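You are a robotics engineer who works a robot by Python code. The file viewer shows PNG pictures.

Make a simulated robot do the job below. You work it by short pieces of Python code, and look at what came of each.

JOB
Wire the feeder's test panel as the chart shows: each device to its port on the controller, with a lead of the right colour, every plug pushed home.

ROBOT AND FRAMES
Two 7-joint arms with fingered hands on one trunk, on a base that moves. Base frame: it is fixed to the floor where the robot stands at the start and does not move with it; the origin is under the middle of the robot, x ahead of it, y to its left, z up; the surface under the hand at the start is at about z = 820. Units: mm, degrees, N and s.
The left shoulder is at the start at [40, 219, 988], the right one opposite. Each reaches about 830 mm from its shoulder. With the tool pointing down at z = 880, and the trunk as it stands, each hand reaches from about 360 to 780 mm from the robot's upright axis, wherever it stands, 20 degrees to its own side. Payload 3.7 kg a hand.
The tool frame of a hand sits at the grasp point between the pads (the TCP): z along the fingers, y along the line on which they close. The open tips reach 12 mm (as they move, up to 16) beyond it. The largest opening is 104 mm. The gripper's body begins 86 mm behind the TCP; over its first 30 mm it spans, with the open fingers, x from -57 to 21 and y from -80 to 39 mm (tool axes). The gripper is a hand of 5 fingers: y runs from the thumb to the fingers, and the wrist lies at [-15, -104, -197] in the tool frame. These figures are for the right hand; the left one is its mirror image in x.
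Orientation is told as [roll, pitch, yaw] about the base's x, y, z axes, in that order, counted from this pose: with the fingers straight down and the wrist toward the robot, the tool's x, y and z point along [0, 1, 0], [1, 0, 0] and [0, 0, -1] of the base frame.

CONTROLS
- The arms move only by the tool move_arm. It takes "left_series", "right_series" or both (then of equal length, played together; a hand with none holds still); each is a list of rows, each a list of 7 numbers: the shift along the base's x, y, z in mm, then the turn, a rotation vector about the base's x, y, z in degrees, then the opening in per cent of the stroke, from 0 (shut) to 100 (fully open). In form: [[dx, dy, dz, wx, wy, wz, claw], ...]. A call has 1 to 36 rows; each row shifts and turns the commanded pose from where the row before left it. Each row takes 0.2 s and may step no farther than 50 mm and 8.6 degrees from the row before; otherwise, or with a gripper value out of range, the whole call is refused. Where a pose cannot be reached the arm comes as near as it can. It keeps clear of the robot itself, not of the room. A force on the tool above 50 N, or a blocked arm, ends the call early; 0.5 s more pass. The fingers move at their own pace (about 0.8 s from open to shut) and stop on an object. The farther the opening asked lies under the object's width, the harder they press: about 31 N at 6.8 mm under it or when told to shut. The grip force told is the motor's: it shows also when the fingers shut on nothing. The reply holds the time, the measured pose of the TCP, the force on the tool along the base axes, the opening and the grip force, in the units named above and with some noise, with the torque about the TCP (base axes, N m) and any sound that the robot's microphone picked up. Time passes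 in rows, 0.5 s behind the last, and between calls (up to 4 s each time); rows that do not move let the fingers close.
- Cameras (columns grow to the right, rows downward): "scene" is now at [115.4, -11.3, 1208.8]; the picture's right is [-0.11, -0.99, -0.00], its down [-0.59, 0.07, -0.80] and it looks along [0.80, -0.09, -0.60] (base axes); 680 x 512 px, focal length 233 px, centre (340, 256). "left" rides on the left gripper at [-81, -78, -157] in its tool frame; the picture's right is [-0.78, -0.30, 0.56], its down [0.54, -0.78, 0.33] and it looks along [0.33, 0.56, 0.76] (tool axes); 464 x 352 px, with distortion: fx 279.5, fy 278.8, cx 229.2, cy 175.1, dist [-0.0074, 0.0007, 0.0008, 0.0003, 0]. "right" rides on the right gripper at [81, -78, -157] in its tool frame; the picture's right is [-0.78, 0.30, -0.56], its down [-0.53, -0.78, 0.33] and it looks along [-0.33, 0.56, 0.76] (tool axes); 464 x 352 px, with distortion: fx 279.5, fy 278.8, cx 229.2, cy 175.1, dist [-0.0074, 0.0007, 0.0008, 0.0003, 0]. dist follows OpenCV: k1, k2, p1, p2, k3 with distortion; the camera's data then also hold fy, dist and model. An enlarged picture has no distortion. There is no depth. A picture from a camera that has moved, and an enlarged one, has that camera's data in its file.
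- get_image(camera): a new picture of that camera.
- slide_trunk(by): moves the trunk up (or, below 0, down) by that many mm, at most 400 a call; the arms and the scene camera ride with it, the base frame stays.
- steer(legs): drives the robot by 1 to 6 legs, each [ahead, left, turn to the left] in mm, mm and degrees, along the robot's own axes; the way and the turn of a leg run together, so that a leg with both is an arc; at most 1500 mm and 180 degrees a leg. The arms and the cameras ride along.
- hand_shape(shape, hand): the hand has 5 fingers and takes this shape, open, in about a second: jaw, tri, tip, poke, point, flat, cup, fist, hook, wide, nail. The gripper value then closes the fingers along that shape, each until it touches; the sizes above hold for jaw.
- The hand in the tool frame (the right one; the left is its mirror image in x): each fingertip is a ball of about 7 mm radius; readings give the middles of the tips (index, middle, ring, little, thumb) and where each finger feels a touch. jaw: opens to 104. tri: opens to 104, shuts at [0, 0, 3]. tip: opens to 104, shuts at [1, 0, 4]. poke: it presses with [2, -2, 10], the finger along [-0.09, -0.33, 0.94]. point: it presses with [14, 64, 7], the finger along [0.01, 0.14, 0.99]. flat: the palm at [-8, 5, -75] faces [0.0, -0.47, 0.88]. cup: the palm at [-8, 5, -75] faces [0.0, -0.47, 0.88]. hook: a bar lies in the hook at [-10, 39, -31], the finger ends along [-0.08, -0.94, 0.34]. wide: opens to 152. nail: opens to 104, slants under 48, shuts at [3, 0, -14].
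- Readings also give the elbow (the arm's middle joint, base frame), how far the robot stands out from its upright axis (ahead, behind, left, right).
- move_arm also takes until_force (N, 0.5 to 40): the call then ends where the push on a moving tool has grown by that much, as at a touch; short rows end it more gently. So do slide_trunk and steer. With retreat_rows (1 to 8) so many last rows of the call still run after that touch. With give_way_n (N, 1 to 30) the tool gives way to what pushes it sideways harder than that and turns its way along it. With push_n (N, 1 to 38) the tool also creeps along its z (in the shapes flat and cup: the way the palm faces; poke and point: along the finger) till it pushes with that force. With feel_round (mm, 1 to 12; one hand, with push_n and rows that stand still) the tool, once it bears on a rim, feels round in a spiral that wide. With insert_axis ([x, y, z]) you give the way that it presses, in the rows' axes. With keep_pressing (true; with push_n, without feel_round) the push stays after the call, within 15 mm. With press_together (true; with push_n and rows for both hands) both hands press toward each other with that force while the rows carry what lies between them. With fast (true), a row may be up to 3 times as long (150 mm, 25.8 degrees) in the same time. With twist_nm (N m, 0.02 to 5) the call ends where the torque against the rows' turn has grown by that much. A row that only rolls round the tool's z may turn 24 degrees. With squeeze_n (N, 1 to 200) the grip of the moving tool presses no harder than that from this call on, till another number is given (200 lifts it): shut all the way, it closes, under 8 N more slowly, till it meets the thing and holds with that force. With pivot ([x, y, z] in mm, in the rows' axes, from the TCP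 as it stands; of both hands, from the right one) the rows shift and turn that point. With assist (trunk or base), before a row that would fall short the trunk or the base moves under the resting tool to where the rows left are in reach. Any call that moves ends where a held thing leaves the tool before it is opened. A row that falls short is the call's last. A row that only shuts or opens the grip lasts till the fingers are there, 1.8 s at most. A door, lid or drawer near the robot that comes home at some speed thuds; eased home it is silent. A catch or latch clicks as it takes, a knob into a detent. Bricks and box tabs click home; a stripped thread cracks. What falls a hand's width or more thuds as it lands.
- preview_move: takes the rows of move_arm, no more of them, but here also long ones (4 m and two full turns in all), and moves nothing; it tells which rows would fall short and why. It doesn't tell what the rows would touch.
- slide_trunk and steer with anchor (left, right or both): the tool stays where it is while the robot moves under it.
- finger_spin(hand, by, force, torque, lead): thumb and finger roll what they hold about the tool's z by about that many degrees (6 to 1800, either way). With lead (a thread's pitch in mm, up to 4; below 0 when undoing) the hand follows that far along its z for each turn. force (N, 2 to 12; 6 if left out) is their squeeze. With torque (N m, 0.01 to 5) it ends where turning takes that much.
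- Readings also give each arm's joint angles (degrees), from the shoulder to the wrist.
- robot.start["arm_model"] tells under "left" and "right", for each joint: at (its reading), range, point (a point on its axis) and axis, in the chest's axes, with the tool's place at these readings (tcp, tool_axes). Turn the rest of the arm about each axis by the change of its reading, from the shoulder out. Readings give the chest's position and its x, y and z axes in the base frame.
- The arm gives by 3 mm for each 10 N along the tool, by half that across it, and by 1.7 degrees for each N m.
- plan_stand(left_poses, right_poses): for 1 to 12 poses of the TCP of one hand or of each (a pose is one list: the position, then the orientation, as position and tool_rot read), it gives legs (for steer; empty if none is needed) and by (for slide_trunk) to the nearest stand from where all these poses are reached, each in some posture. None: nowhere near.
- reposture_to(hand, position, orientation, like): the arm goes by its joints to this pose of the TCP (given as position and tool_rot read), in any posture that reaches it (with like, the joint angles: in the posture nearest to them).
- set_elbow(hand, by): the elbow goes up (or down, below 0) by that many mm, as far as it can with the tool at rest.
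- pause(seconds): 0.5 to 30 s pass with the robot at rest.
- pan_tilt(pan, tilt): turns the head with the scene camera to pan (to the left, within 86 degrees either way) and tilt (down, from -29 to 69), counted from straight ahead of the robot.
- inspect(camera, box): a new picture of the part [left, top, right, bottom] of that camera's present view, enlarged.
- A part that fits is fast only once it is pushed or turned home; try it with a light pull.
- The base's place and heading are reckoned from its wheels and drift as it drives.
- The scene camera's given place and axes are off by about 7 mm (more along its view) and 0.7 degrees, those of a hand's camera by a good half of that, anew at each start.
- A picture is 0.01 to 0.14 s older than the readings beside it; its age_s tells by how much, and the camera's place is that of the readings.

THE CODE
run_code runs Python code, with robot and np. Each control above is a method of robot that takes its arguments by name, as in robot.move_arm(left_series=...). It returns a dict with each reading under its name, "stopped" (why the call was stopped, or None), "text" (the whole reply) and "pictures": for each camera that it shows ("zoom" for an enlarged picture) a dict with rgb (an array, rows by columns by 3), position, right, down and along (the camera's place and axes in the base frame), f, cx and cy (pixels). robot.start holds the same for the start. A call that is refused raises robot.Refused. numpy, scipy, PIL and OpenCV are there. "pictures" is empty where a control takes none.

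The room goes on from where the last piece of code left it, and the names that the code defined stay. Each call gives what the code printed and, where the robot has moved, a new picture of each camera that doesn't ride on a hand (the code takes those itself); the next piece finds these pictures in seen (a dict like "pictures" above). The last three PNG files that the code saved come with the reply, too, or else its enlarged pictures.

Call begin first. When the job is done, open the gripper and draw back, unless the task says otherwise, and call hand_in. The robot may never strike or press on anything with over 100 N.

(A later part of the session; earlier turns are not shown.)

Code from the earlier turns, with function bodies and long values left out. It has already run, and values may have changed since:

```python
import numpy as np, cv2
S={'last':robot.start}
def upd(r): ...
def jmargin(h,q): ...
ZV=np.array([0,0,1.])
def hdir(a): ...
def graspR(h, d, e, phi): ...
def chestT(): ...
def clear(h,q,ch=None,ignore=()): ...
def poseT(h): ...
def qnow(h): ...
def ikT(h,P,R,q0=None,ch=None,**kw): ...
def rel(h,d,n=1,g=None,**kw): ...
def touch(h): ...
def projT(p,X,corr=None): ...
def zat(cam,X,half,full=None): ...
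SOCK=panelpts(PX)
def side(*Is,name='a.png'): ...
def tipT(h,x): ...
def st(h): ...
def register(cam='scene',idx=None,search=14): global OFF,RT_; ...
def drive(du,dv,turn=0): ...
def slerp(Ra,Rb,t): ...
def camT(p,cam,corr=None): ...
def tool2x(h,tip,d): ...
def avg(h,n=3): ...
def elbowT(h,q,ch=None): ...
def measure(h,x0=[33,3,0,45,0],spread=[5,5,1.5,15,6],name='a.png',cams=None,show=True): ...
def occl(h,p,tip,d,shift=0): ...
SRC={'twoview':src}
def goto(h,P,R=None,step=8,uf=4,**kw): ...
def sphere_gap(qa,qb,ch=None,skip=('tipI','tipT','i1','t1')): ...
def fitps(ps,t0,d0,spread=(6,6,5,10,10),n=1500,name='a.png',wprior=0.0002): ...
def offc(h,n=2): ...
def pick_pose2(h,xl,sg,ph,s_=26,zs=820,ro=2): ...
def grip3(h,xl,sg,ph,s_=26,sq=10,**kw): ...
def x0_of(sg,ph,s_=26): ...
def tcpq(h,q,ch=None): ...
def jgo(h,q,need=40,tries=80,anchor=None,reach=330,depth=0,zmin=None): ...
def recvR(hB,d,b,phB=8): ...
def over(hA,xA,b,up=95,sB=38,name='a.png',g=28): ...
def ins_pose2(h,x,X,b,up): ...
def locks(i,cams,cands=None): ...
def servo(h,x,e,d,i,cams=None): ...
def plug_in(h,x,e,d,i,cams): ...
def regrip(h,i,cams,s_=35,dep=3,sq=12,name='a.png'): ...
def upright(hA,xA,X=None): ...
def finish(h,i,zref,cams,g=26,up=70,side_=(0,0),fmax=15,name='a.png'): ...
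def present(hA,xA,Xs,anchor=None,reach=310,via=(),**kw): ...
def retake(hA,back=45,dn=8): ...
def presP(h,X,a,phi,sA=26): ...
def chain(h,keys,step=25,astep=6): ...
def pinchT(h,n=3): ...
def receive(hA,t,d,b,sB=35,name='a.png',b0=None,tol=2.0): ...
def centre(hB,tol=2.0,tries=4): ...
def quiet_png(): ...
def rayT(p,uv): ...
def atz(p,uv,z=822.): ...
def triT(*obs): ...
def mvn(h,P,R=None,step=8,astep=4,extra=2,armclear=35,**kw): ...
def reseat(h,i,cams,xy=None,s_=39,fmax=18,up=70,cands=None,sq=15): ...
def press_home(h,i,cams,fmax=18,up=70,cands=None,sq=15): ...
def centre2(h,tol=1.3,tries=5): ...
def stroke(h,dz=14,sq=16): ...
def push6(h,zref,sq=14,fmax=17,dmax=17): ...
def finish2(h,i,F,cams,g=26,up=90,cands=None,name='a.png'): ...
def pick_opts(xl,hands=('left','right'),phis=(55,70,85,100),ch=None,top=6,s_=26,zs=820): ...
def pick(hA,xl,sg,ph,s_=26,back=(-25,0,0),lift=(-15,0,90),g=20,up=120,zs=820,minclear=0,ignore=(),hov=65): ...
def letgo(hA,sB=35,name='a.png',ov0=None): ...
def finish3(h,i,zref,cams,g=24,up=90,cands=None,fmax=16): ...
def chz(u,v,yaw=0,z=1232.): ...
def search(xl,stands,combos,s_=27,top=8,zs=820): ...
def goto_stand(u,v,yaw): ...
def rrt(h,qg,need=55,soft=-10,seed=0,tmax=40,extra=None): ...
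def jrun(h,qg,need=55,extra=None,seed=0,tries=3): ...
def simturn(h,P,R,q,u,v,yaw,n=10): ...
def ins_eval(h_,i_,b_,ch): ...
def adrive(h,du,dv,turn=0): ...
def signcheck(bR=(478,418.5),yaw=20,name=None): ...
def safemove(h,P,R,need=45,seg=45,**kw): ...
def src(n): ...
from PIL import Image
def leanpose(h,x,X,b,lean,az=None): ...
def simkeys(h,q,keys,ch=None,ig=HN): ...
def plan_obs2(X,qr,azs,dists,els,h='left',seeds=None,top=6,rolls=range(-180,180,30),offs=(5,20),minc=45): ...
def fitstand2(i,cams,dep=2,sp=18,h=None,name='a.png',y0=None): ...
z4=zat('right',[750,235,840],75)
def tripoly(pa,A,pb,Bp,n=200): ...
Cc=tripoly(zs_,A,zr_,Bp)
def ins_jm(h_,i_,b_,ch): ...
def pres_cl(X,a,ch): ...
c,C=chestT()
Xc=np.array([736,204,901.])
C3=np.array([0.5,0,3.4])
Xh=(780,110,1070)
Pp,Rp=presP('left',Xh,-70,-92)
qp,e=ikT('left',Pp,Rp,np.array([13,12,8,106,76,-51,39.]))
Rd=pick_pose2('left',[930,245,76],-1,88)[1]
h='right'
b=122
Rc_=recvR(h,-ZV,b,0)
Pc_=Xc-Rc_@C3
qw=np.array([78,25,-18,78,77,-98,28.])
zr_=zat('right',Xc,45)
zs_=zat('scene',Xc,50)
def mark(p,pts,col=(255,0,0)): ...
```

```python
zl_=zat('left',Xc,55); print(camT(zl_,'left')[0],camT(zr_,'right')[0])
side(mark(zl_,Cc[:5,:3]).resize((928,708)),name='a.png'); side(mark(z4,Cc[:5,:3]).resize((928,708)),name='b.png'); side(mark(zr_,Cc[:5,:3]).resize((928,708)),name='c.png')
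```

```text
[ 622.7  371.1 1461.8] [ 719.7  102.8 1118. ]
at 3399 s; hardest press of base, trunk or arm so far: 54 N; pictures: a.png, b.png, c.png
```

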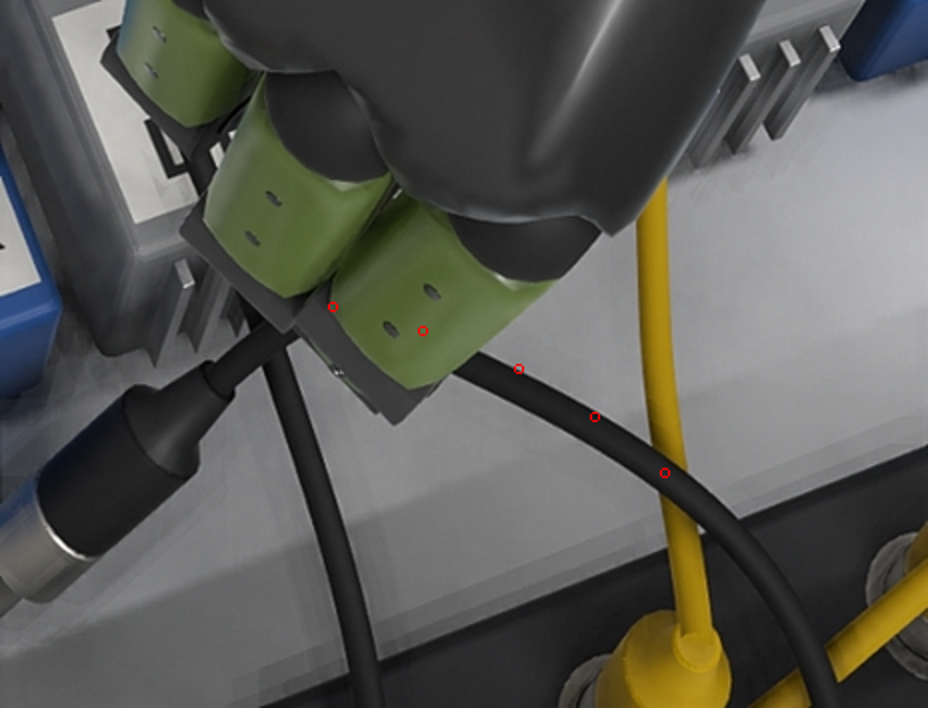

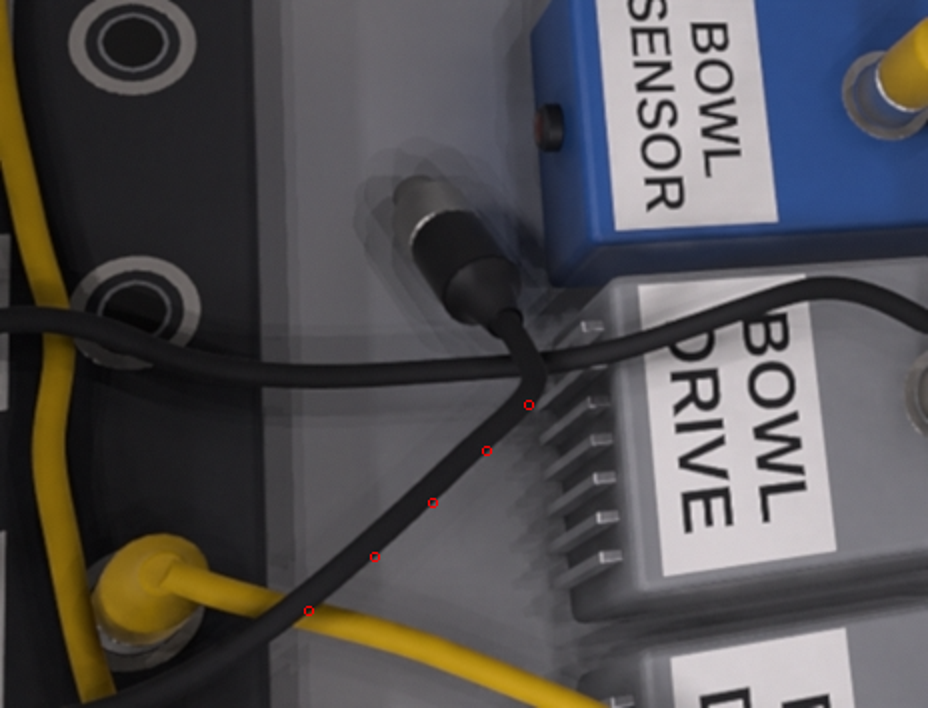

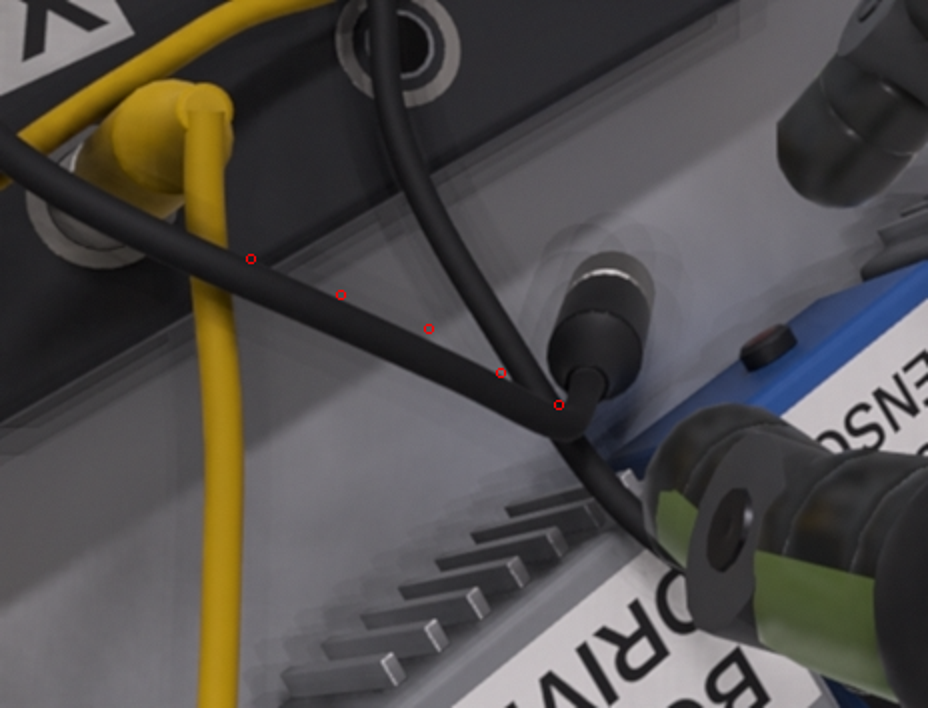

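```python
Al=np.array([(465,362),(520,388),(560,408),(595,428),(665,472),(730,530)])/2
Br=np.array([(565,425),(500,398),(430,364),(340,320),(250,280),(200,260),(120,225),(30,170)])/2
C2=tripoly(zl_,Al,zr_,Br); print(np.round(C2,1))
print(np.round(tripoly(zl_,np.array([(280,370),(305,450),(335,550),(358,650)])/2,zr_,np.array([(640,520),(575,450),(520,365),(470,285),(420,195),(392,120),(383,30)])/2),1))
print(np.round(tripoly(zl_,np.array([(695,640),(680,540),(660,400),(652,250)])/2,zr_,np.array([(205,110),(207,220),(215,330),(223,450),(220,600),(215,700)])/2),1))
```

```text
[[736.2 203.  894.9   0.1]
 [730.3 198.  897.4   0.1]
 [726.  194.4 899.    0. ]
 [722.1 191.2 899.8   0.2]
 [713.9 184.9 900.3   0. ]
 [705.1 179.1 897.8   0. ]]
[[747.7 223.  874.6   0.1]
 [737.2 223.6 872.5   0. ]
 [724.4 224.6 870.3   0.1]
 [712.2 226.5 868.1   0.2]]
[[694.6 191.3 900.6   0.7]
 [706.1 186.2 897.8   0. ]
 [723.4 179.1 894.3   0. ]
 [742.  169.6 891.9   0.1]]
at 3399 s; hardest press of base, trunk or arm so far: 54 N; pictures: none, as the robot has not moved
```

```python
Xc=np.array([736.2,203,893.3]); Pc_=Xc-Rc_@C3
rel(h,[0,0,0],g=19); mvn(h,Pc_+ZV*22,Rc_,step=8); goto(h,Pc_,uf=3,step=4); print(poseT(h)[0]-Pc_,touch(h))
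I1=zat('right',Xc,35)['rgb']
r=rel(h,[0,0,0],g=0,n=6,squeeze_n=6); print(avg(h,1))
rel(h,[0,0,25],n=5); print(avg(h,1))
side(I1,zat('right',Xc+ZV*20,40)['rgb'],zat('scene',Xc,60)['rgb'],name='a.png')
```

```text
[0.5 0.2 0.2] None
w 0.0 gf 6.2 tips [[1.8, 4.3, 3.6], [0.2, -8.2, 4.0]] touch None
w 0.0 gf 6.0 tips [[1.8, 4.3, 3.6], [0.2, -8.2, 4.0]] touch None
at 3410 s; hardest press of base, trunk or arm so far: 54 N; pictures: scene, a.png
```

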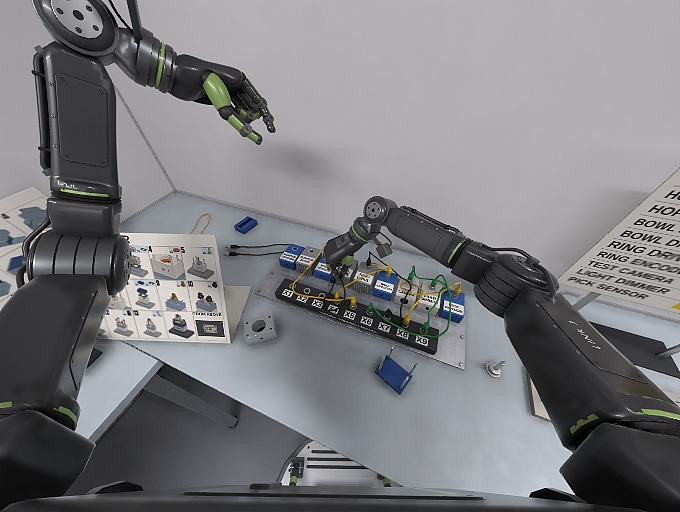

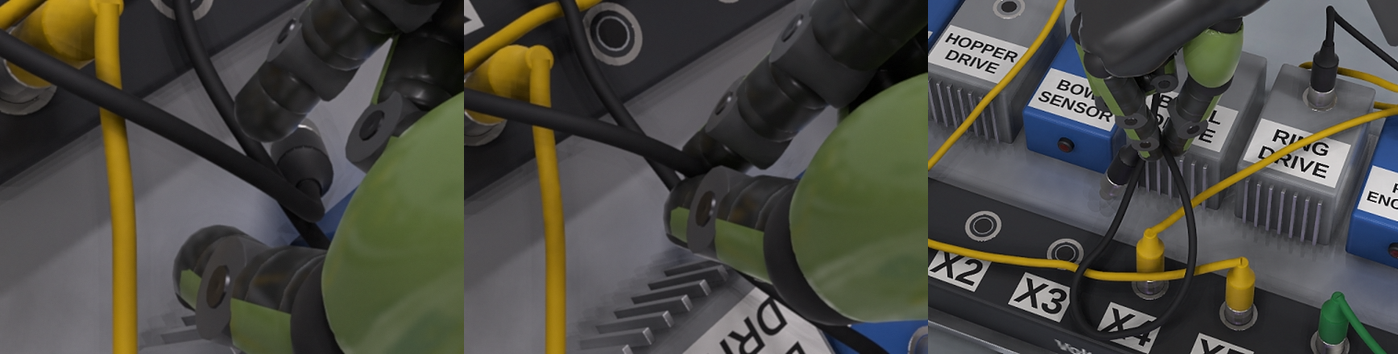

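```python
rel(h,[-4,0,70],n=10); print(avg(h,1)); P,R=poseT(h)
side(zat('left',P-ZV*40,60)['rgb'],zat('right',P-ZV*30,55)['rgb'],zat('scene',P-ZV*50,80)['rgb'],name='a.png')
```

```text
w 0.0 gf 5.9 tips [[1.8, 4.3, 3.6], [0.2, -8.2, 4.0]] touch None
at 3414 s; hardest press of base, trunk or arm so far: 54 N; pictures: scene, a.png
```

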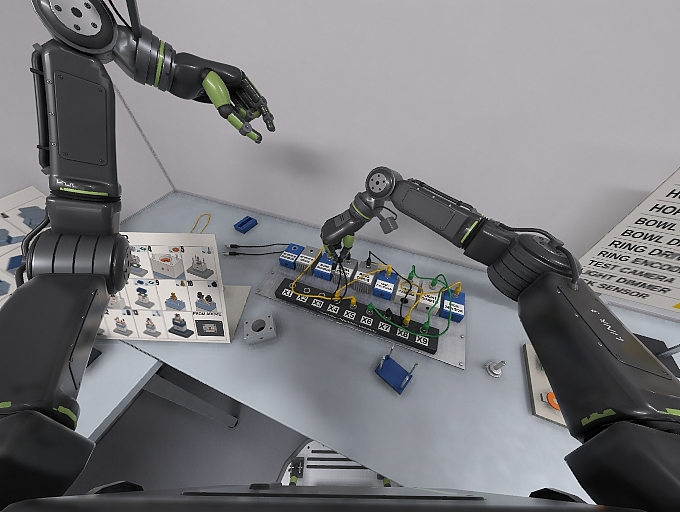

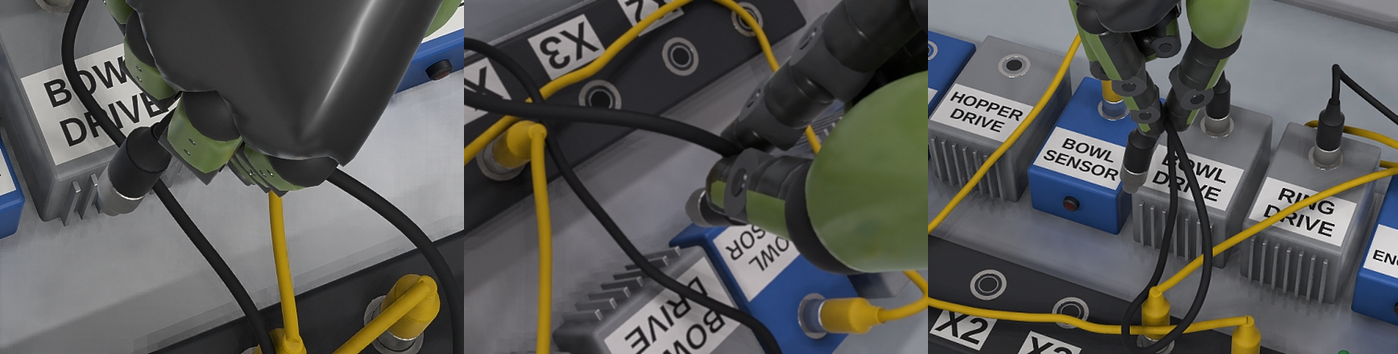

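```python
rel(h,[-25,0,60],n=8); rel(h,[0,0,90],n=10); rel(h,[0,0,0],n=3); st(h); P,R=poseT(h)
Image.fromarray(zat('scene',[P,[700,200,860],[830,210,900]],40)['rgb']).save('a.png')
```

```text
right T [ 705.7  202.6 1139.8] F [ 0.7  0.2 -0.1] w 0.0 gf 5.6 q [ 92  17 -70  71 111 -83 -45] clr (170.0, 'fore', 'chart') []
at 3420 s; hardest press of base, trunk or arm so far: 54 N; pictures: scene, a.png
```

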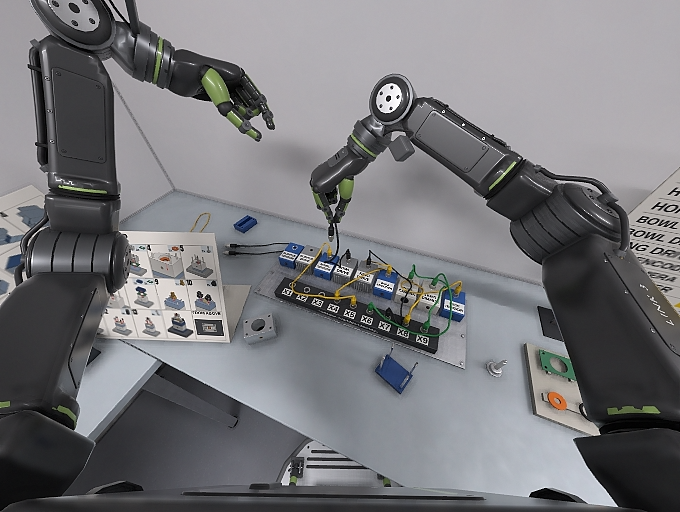

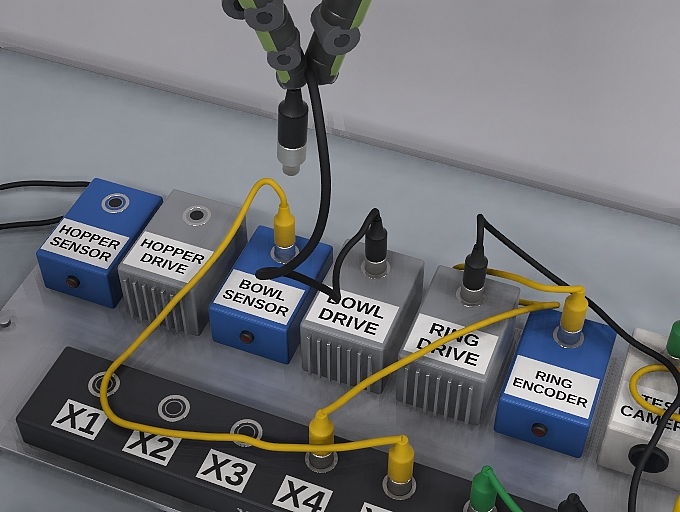

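```python
Rq=recvR('right',-ZV,55,0); qins=ikT('right',SOCK[1]+ZV*36-Rq@C3,Rq,qnow('right'))[0]; print(np.round(qins))
_q=qnow
def qnow_fake(hh): return np.array([22,1,-11,98,69,-48,40.]) if hh=='left' else _q(hh)
qnow=qnow_fake
try: O=plan_obs2(SOCK[1]+ZV*15,[qins],azs=(120,140,160,180),dists=(330,420),els=(30,42),seeds=[[78,25,-18,78,77,-98,28],[95,45,-90,80,120,-50,-110]],top=12)
finally: qnow=_q
```

```text
[ 74.   7. -94.  80.  47. -55.  52.]
131 (140, 420, 30, -150, 20) [488. 371. 991.] [-21  43  25 129  86 -78 137] ((75.9, 'i1', 'sign'), 103)
131 (140, 420, 30, -150, 20) [488. 371. 991.] [-23  45  25 129  87 -76 137] ((75.9, 'i1', 'sign'), 103)
127 (160, 420, 30, -90, 5) [487. 329. 975.] [-34   9  25 134  73 -51  66] ((71.6, 'i2', 'sign'), 94)
127 (160, 420, 30, -90, 5) [487. 329. 975.] [-35  12  24 134  73 -49  67] ((71.6, 'i2', 'sign'), 94)
126 (160, 420, 30, -60, 5) [483. 342. 961.] [-28  14  28 124  88 -58  29] ((59.6, 'i2', 'sign'), 117)
125 (160, 420, 30, -60, 5) [483. 342. 961.] [-30  17  26 124  90 -54  29] ((59.6, 'i2', 'sign'), 117)
124 (160, 420, 30, -60, 5) [483. 342. 961.] [-42  46  14 124 113 -22  18] ((59.6, 'i2', 'sign'), 117)
123 (140, 420, 30, -150, 20) [488. 371. 991.] [ -18  113  -27  129   14   14 -126] ((75.9, 'i1', 'sign'), 103)
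117 (160, 420, 42, -30, 5) [506. 353. 997.] [-16  36  23 126  83 -64  27] ((58.0, 'c3', 'sign'), 85)
117 (160, 420, 42, -30, 5) [506. 353. 997.] [-18  39  22 126  84 -61  27] ((58.0, 'c3', 'sign'), 85)
115 (160, 420, 30, -90, 5) [487. 329. 975.] [  36   89  -95  134  -73  -36 -112] ((71.6, 'i2', 'sign'), 94)
115 (160, 420, 42, -60, 5) [ 505.  334. 1003.] [-22  27  24 136  69 -62  60] ((71.6, 'i2', 'sign'), 74)
at 3420 s; hardest press of base, trunk or arm so far: 54 N; pictures: none, as the robot has not moved
```

```python
O=plan_obs2(SOCK[1]+ZV*15,[qins],azs=(60,80,100,120),dists=(380,460),els=(35,48),seeds=[[95,45,-90,80,120,-50,-110],[100,66,-98,96,-58,65,50]],top=12)
print(sphere_gap(qnow('left'),qins))
```

```text
126 (120, 460, 48, -180, 20) [ 559.  401. 1103.] [ 93  74 -83 106 -61  82 -18] ((80.6, 'tipI', 'sign'), 97)
125 (120, 460, 48, -150, 20) [ 538.  419. 1079.] [ 45  76 -33 109 107 -85 131] ((64.6, 'i1', 'sign'), 111)
123 (120, 460, 48, 150, 20) [ 591.  397. 1120.] [ 97  65 -86  97 -54  85  11] ((72.2, 'tipT', 'sign'), 91)
116 (120, 460, 48, -150, 20) [ 538.  419. 1079.] [ 86  81 -81 109 -66  75 -52] ((64.6, 'i1', 'sign'), 111)
113 (120, 460, 35, -180, 20) [ 535.  442. 1060.] [ 35  76 -29  99 121 -83 145] ((52.0, 'cam', 'sign'), 139)
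110 (120, 460, 35, -180, 20) [ 535.  442. 1060.] [ 79  82 -81  99 -50  75 -41] ((52.0, 'cam', 'sign'), 139)
104 (120, 460, 48, 120, 20) [ 625.  409. 1126.] [ 99  57 -88  83 -47  87  35] ((56.2, 'tipT', 'sign'), 105)
101 (120, 460, 48, 150, 20) [ 591.  397. 1120.] [  74   62  -55   97  116  -95 -163] ((72.2, 'tipT', 'sign'), 91)
98 (120, 460, 48, 120, 20) [ 625.  409. 1126.] [  81   55  -62   83  121  -96 -139] ((56.2, 'tipT', 'sign'), 105)
94 (120, 460, 48, 120, 20) [ 625.  409. 1126.] [  75   52  -52   83  117 -100 -136] ((56.2, 'tipT', 'sign'), 105)
90 (100, 380, 48, 120, 20) [ 679.  372. 1067.] [ 95  39 -95  63 -45  94  11] ((54.9, 'i3', 'sign'), 73)
89 (100, 380, 48, 90, 20) [ 712.  385. 1060.] [ 92  27 -95  38 -40 102  32] ((58.1, 'cam', 'sign'), 77)
(185, 'fore', 'cam')
at 3420 s; hardest press of base, trunk or arm so far: 54 N; pictures: none, as the robot has not moved
```

```python
Oo=[k for k in O if k[1:6]==(120,460,48,120,20)]; Oo=[k for k in Oo if k[8][5]<0][0]
mvn(h,[770,110,1145],recvR(h,-ZV,128,0),step=6,astep=2,extra=4); st(h)
Pp,Rp=presP('left',(785,125,1068),-70,-92)
rel('left',[0,0,0],g=32,squeeze_n=18)
for P_,R_ in [(Pp+[-50,160,150],slerp(Rp,Rd,0.5)),(Pp+[-35,120,70],slerp(Rp,Rd,0.25)),(Pp-Rp[:,2]*85,Rp)]:
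    mvn('left',P_,R_,step=16,astep=6,extra=1,armclear=45); st('left')
rel('left',[0,0,0],n=5)
P,R=poseT(h); zl_=zat('left',P+[10,10,-50],60); zs_=zat('scene',P+[10,10,-50],60)
Image.fromarray(zl_['rgb']).save('a.png'); Image.fromarray(zs_['rgb']).save('b.png')
```

```text
right T [ 769.2  111.  1146.9] F [-0.4  0.7 -0.2] w 0.0 gf 5.8 q [ 91  25 -67  64 114 -95 -61] clr (107.3, 'fore', 'wall') []
left T [ 734.7  289.6 1244.3] F [ 0.  -0.4  0. ] w 33.8 gf 0.1 q [ 67  25 -20  86  78 -85  35] clr (126.3, 'fore', 'sign') []
left T [ 747.1  247.  1164. ] F [-0.8  0.9 -0.2] w 33.8 gf 0.1 q [ 43  19 -14  96  74 -66  42] clr (73.9, 'fore', 'sign') []
left T [ 755.1  207.8 1090. ] F [0.8 0.1 0.1] w 33.8 gf 0.0 q [ 25  13 -16  96  82 -42  39] clr (51.8, 'fore', 'sign') []
at 3432 s; hardest press of base, trunk or arm so far: 54 N; pictures: scene, a.png, b.png
```

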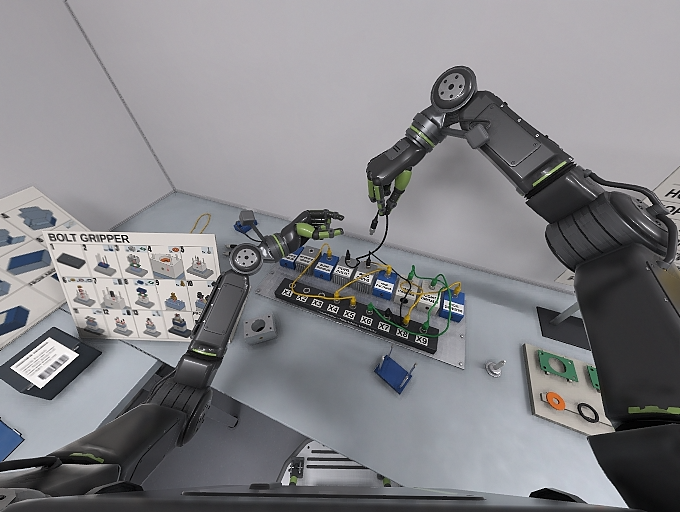

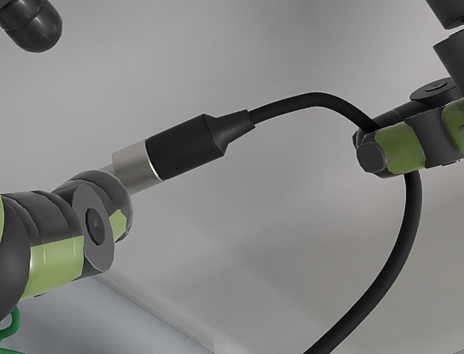

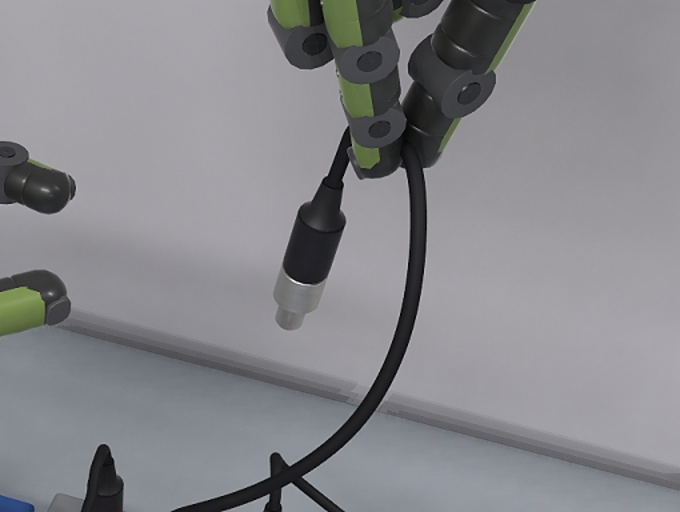

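```python
tl=triT((zl_,(250,117)),(zs_,(334,182))); mid=triT((zl_,(152,160)),(zs_,(304,276))); d0=(mid-tl)/np.linalg.norm(mid-tl); t0=tl+d0*58; print(tl,mid,d0)
ps=[zat('left',t0-d0*35,45),zat('scene',t0-d0*35,50)]
t,d,ov=fitps(ps,t0,d0,spread=(3,3,3,5,5),name=None)
def takepose(hh,t,d,a,phi=-92,s_=26,deep=0.5):
    R=graspR(hh,d,hdir(a)*np.sign(np.sin(np.radians(phi))),phi); return t-d*s_-R@[-0.5 if hh=='left' else 0.5,0,3.4-deep],R
Pt,Rt=takepose('left',t,d,-70); print(Pt,np.round(Rt,2))
mvn('left',Pt-Rt[:,2]*28,Rt,step=10,armclear=40); rel('left',[0,0,0],n=4)
ps=[zat('left',t-d*35,40),zat('scene',t-d*35,45)]
t,d,ov=fitps(ps,t,d,spread=(2,2,2,3,3),name='a.png'); st('left')
```

```text
[ 792.   127.3 1111.7] [ 790.6  132.4 1076.3] [-0.   0.1 -1. ]
plug [ 790.2  135.6 1056. ] [ -1.  14. -99.] sc 0.80
[ 789.6  134.8 1081.5] [[-0.   0.9  0.3]
 [ 0.1  0.3 -0.9]
 [-1.   0.  -0.1]]
plug [ 791.4  135.6 1055. ] [ -1.  14. -99.] sc 0.73
left T [ 779.9  162.  1084.7] F [0.6 0.4 0.1] w 33.8 gf 0.1 q [ 30  12 -26  95  67 -38  48] clr (89.6, 'fore', 'sign') []
at 3435 s; hardest press of base, trunk or arm so far: 54 N; pictures: scene, a.png
```

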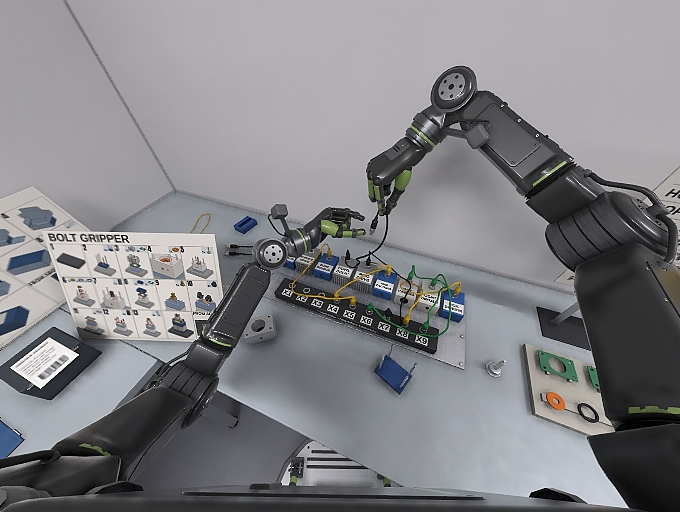

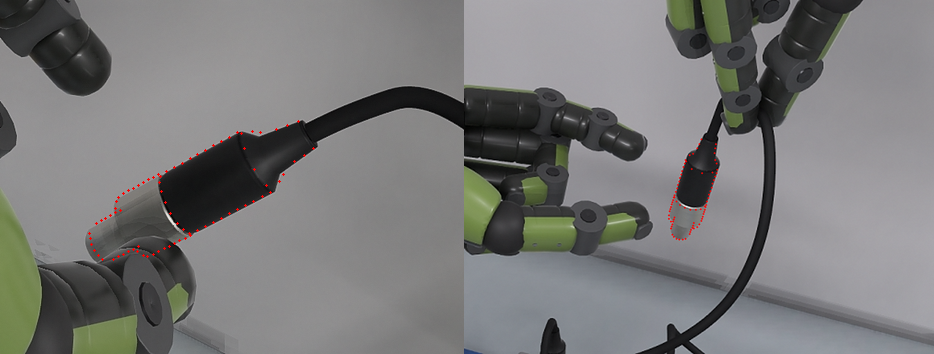

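```python
Pt,Rt=takepose('left',t,d,-70); mvn('left',Pt,Rt,step=6,armclear=40); ee=Pt-poseT('left')[0]; print(ee)
if np.linalg.norm(ee)>0.8: rel('left',ee*0.7,n=1); rel('left',[0,0,0],n=2)
I0=zat('scene',t-d*35,45)['rgb']
r=rel('left',[0,0,0],g=0,n=8,squeeze_n=4); print(avg('left',1),offc('left',3))
xA,ov2=measure('left',x0=x0_of(-1,88,26),cams=['left','scene'],name=None); side(I0,*ov2,name='a.png')
```

```text
[-1.1  1.9  1.6]
w 8.5 gf 3.7 tips [[-0.6, 13.4, 4.5], [0.4, -11.9, 3.6]] touch [[0.2, 7.6, 3.4], [-1.1, -6.2, 3.6]] [-0.9  0.  -1.2]
inhand [ 24.8  -2.1   4.3 -92.6   4.3] 1.38 w 8.5 gf 4.7
at 3442 s; hardest press of base, trunk or arm so far: 54 N; pictures: scene, a.png
```

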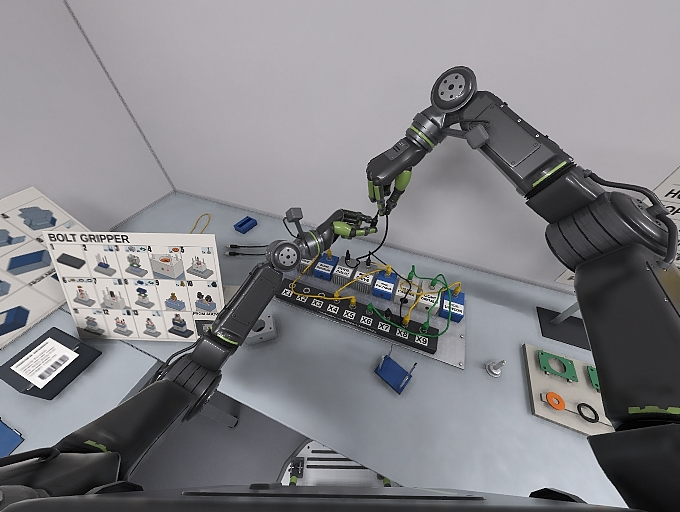

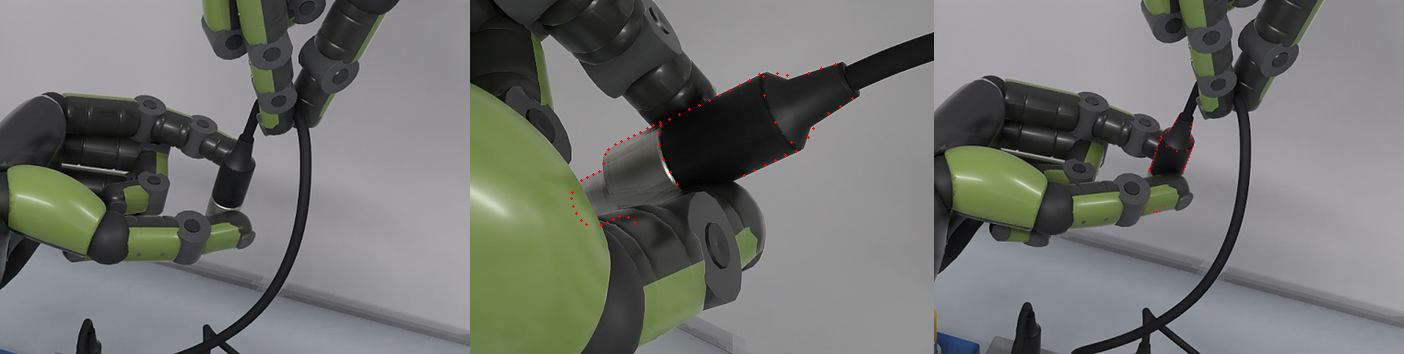

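```python
rel('left',[0,0,0],g=0,n=3,squeeze_n=11); rel(h,[0,0,0],g=28,squeeze_n=18); rel(h,[0,0,70],n=5)
hA='left'; xA,ov2=measure(hA,x0=xA,spread=[3,3,1.5,12,6],cams=['left','scene'],name=None); t,d=tipT(hA,xA); print(t,d,offc(hA))
side(*ov2,zat('right',t-d*50,60)['rgb'],name='a.png')
```

```text
inhand [ 24.3  -2.2   4.1 -93.    2.7] 1.25 w 6.8 gf 10.8
[ 795.9  137.7 1057.6] [ 0.   0.2 -1. ] [-1.1 -0.   1.6]
at 3447 s; hardest press of base, trunk or arm so far: 54 N; pictures: scene, a.png
```

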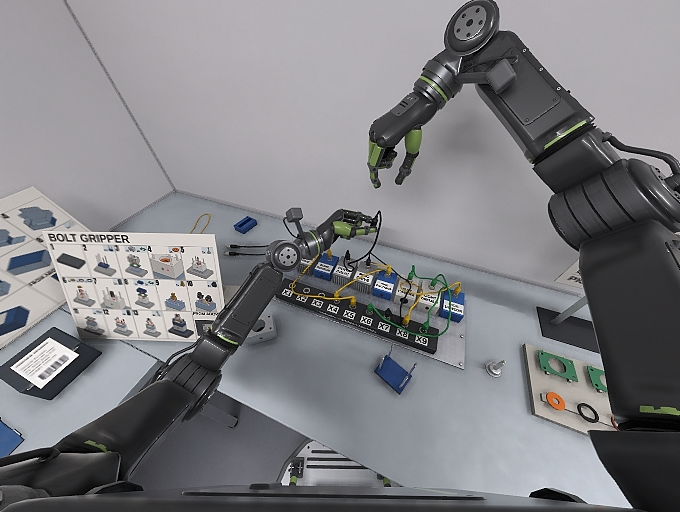

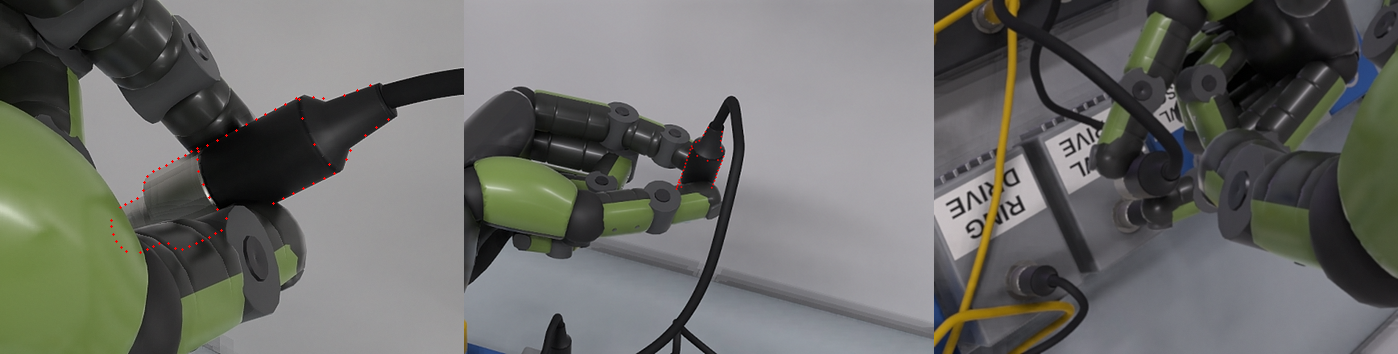

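```python
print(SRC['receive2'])
b=90
tA,dA=over(hA,xA,b); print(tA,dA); st('right')
```

```text
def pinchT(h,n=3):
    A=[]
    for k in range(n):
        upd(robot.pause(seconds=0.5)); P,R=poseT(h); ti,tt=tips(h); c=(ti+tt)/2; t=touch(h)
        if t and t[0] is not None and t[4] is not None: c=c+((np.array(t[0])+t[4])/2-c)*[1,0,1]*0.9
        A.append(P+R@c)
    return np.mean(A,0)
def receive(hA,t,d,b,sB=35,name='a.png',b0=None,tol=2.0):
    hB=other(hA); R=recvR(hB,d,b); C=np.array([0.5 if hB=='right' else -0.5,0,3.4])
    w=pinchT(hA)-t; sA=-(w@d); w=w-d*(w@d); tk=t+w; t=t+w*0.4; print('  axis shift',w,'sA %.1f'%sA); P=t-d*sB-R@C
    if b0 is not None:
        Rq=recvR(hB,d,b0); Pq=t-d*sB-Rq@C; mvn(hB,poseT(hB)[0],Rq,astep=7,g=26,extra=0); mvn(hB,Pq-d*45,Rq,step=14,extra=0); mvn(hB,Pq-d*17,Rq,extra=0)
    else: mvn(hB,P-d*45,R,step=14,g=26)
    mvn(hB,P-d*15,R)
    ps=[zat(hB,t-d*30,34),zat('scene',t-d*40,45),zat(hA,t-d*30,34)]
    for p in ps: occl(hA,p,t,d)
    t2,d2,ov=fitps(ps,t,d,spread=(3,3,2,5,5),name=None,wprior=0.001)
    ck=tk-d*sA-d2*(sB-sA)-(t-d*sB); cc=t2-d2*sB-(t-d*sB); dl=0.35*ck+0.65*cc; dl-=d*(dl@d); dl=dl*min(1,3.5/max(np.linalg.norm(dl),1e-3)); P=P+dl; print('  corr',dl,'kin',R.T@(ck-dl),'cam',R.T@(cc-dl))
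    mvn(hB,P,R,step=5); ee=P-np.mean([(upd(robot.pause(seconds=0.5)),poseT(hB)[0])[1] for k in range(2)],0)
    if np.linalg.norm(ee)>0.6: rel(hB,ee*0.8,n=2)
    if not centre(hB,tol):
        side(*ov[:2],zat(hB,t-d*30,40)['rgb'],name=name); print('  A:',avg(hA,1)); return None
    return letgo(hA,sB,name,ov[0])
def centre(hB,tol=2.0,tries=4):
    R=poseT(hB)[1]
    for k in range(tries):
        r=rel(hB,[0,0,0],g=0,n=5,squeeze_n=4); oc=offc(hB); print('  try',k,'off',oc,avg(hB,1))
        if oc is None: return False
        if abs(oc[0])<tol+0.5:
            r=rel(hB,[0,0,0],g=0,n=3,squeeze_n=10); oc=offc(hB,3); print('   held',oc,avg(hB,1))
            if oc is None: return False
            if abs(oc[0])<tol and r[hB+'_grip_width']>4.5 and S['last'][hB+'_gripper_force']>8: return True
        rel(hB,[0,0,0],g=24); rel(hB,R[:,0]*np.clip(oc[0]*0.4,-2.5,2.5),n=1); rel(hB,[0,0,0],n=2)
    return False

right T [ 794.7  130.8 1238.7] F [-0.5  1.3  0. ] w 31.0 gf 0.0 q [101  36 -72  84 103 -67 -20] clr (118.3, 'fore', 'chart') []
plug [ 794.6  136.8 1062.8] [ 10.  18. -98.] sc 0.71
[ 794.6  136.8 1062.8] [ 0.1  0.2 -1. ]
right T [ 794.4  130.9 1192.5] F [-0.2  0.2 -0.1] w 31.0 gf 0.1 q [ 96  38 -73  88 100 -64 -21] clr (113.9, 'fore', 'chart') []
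at 3450 s; hardest press of base, trunk or arm so far: 54 N; pictures: scene, a.png
```

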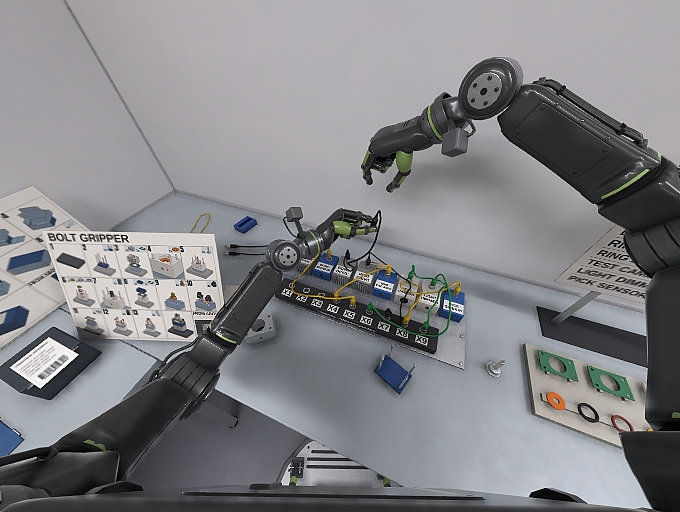

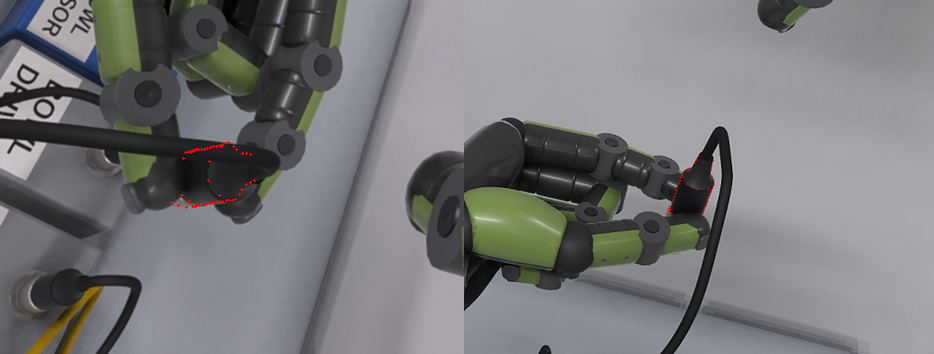

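```python
def centre(hB,tol=2.0,tries=6):
    R=poseT(hB)[1]; sg_=1 if hB=='right' else -1
    for k in range(tries):
        r=rel(hB,[0,0,0],g=0,n=5,squeeze_n=4); oc=offc(hB,3); print('  try',k,'off',oc,'w',r[hB+'_grip_width'])
        if oc is None: return False
        if -2.6<oc[0]*sg_<1.2:
            r=rel(hB,[0,0,0],g=0,n=3,squeeze_n=10); oc=offc(hB,5); print('   held',oc,avg(hB,1))
            if oc is None: return False
            if -2.0<oc[0]*sg_<0.5 and r[hB+'_grip_width']>4.5 and S['last'][hB+'_gripper_force']>8: return True
        rel(hB,[0,0,0],g=24); rel(hB,R[:,0]*np.clip((oc[0]+0.7*sg_)*0.35,-2.5,2.5),n=1); rel(hB,[0,0,0],n=2)
    return False
x=receive(hA,tA,dA,b,sB=34); print(x)
if x is not None:
    for P_,R_ in [(Pp+[-35,120,70],slerp(Rp,Rd,0.25)),(Pp+[-50,160,150],slerp(Rp,Rd,0.5)),(Pp+[-80,220,190],slerp(Rp,Rd,0.6))]:
        mvn('left',P_,R_,step=30,astep=8,extra=0,armclear=45)
    st('left'); print(offc('right',2))
    print(rrt('left',Oo[8],need=55))
```

```text
axis shift [-1.2 -2.2 -0.5] sA 20.1
plug [ 797.3  137.8 1061.8] [ 14.  19. -97.] sc 0.46
  corr [0.5 0.4 0.1] kin [ 1.8 -1.9 -0.2] cam [-0.8  1.   1.6]
  try 0 off [ 3.8  0.  -0.9] w 10.3
  try 1 off [ 1.9  0.  -0.1] w 11.0
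  try 2 off [1.4 0.  2.4] w 8.6
  try 3 off [0.6 0.  0.6] w 9.5
   held [-1.1  0.  -1. ] w 10.1 gf 4.3 tips [[-0.4, 15.4, 4.1], [0.2, -10.4, 3.6]] touch [[-1.7, 9.9, 3.6], [-0.2, -4.9, 2.8]]
  try 4 off [-0.2  0.  -0.7] w 8.4
   held [-1.1  0.   0.2] w 8.5 gf 4.4 tips [[0.0, 13.5, 5.2], [0.0, -10.5, 2.5]] touch [[-1.1, 10.1, 5.0], [-0.5, -5.5, 2.9]]
  try 5 off [-1.8  0.   1. ] w 11.0
   held [-1.6  0.   0.3] w 11.4 gf 4.3 tips [[0.7, 15.4, 3.9], [-0.3, -11.6, 3.0]] touch [[-0.8, 9.7, 4.6], [-0.1, -5.3, 3.0]]
  A: w 7.7 gf 11.4 tips [[-1.5, 12.0, 4.4], [-0.8, -11.4, 2.9]] touch [[0.0, 9.0, 4.2], [-1.1, -5.0, 3.1]]
None
at 3514 s; hardest press of base, trunk or arm so far: 54 N; pictures: scene, a.png
```

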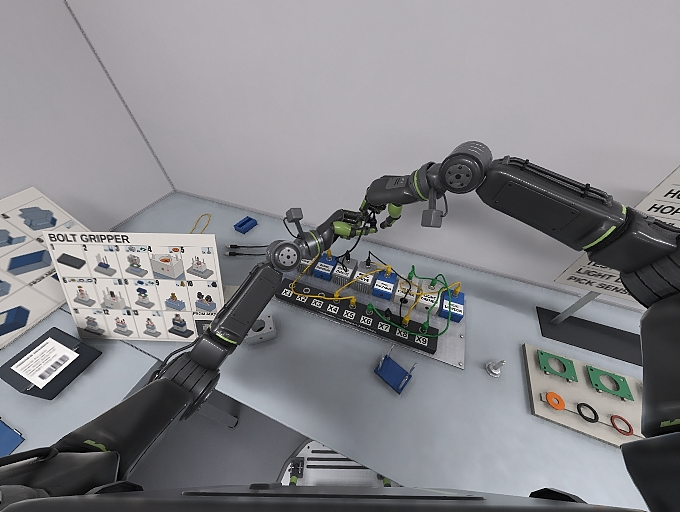

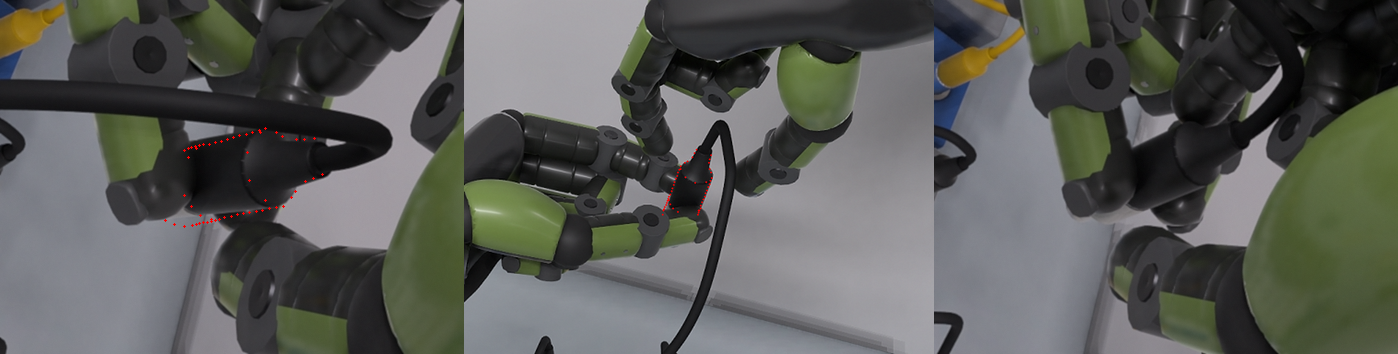

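```python
r=rel(h,[0,0,0],g=0,n=6,squeeze_n=4); print(offc(h,4),avg(h,1)); r=rel(h,[0,0,0],g=0,n=3,squeeze_n=10); print(offc(h,3),avg(h,1))
t,d=tA,dA
ps=[zat('right',t-d*30,34),zat('scene',t-d*40,45),zat('left',t-d*30,34)]
for p in ps: occl(hA,p,t,d)
t2,d2,ov=fitps(ps,t,d,spread=(4,4,3,10,10),name='a.png',wprior=0.0005); print(tool2x(h,t2,d2))
```

```text
[0.4 0.  0.1] w 12.1 gf 3.8 tips [[-0.3, 16.6, 3.7], [0.5, -10.4, 3.4]] touch [[0.7, 11.0, 3.6], [0.0, -3.8, 3.7]]
[-1.8  0.   0.9] w 8.6 gf 10.1 tips [[0.0, 15.2, 3.8], [0.3, -9.2, 3.1]] touch [[-0.8, 10.3, 4.3], [-0.1, -4.2, 4.1]]
plug [ 795.5  135.8 1057. ] [   6.    6. -100.] sc 0.41
[42.3  3.8  4.9 10.1 -7.1]
at 3522 s; hardest press of base, trunk or arm so far: 54 N; pictures: scene, a.png
```

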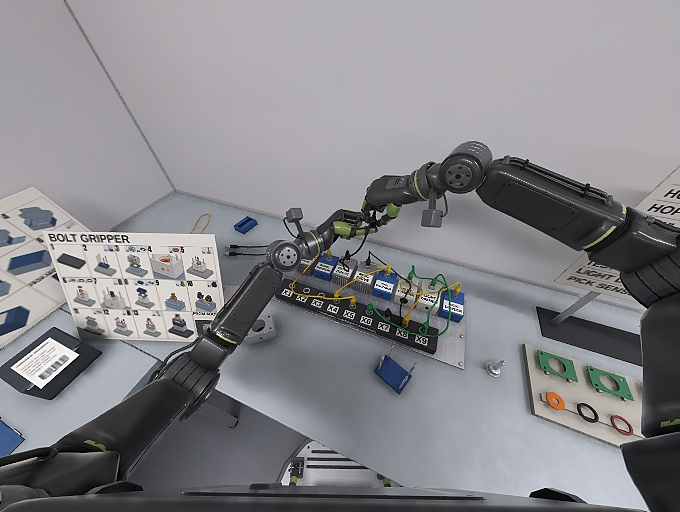

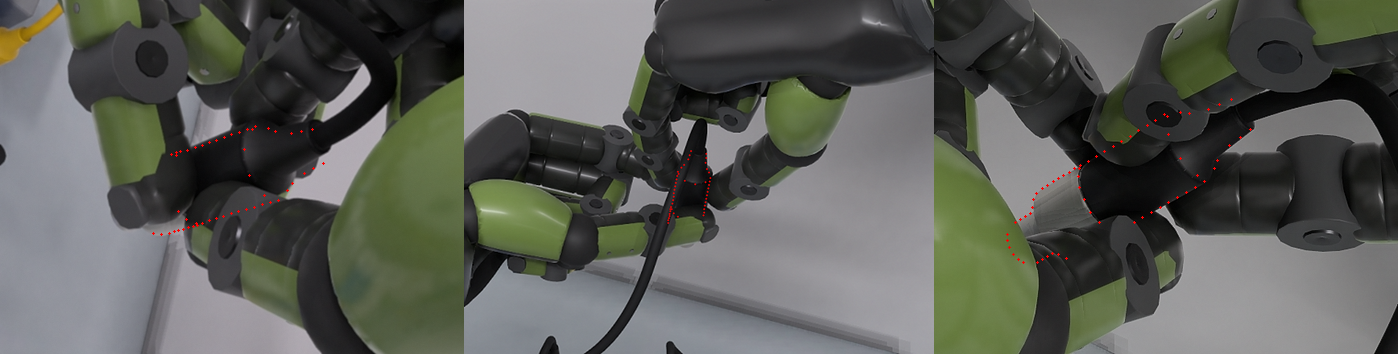

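```python
x=letgo(hA,38,'a.png'); print(x, offc(h,2))
for P_,R_ in [(Pp+[-35,120,70],slerp(Rp,Rd,0.25)),(Pp+[-50,160,150],slerp(Rp,Rd,0.5)),(Pp+[-80,220,190],slerp(Rp,Rd,0.6))]:
    mvn('left',P_,R_,step=30,astep=8,extra=0,armclear=45)
st('left'); print(offc('right',2),avg(h,1))
print(rrt('left',Oo[8],need=55))
```

```text
alone w 8.3 gf 10.4 tips [[0.0, 15.2, 3.8], [-0.2, -9.5, 3.3]] touch [[-1.4, 11.2, 3.7], [1.4, -3.7, 3.5]]
inhand [43.1  2.8  5.9  6.2 -7.1] 1.24 w 8.3 gf 10.4
[43.1  2.8  5.9  6.2 -7.1] [1.7 0.  1.1]
left T [ 705.   348.  1282.9] F [ 0.3 -0.2 -0.4] w 25.6 gf 0.0 q [ 81  36 -32  78  90 -88  27] clr (181.9, 'fore', 'sign') []
[1.3 0.  1. ] w 8.3 gf 9.8 tips [[0.0, 15.2, 3.8], [-0.2, -9.5, 3.3]] touch [[-0.8, 10.9, 4.3], [1.8, -4.9, 4.1]]
[array([  81.4,   54.6,  -61.6,   83.1,  121.4,  -95.6, -138.6])]
at 3532 s; hardest press of base, trunk or arm so far: 54 N; pictures: scene, a.png
```

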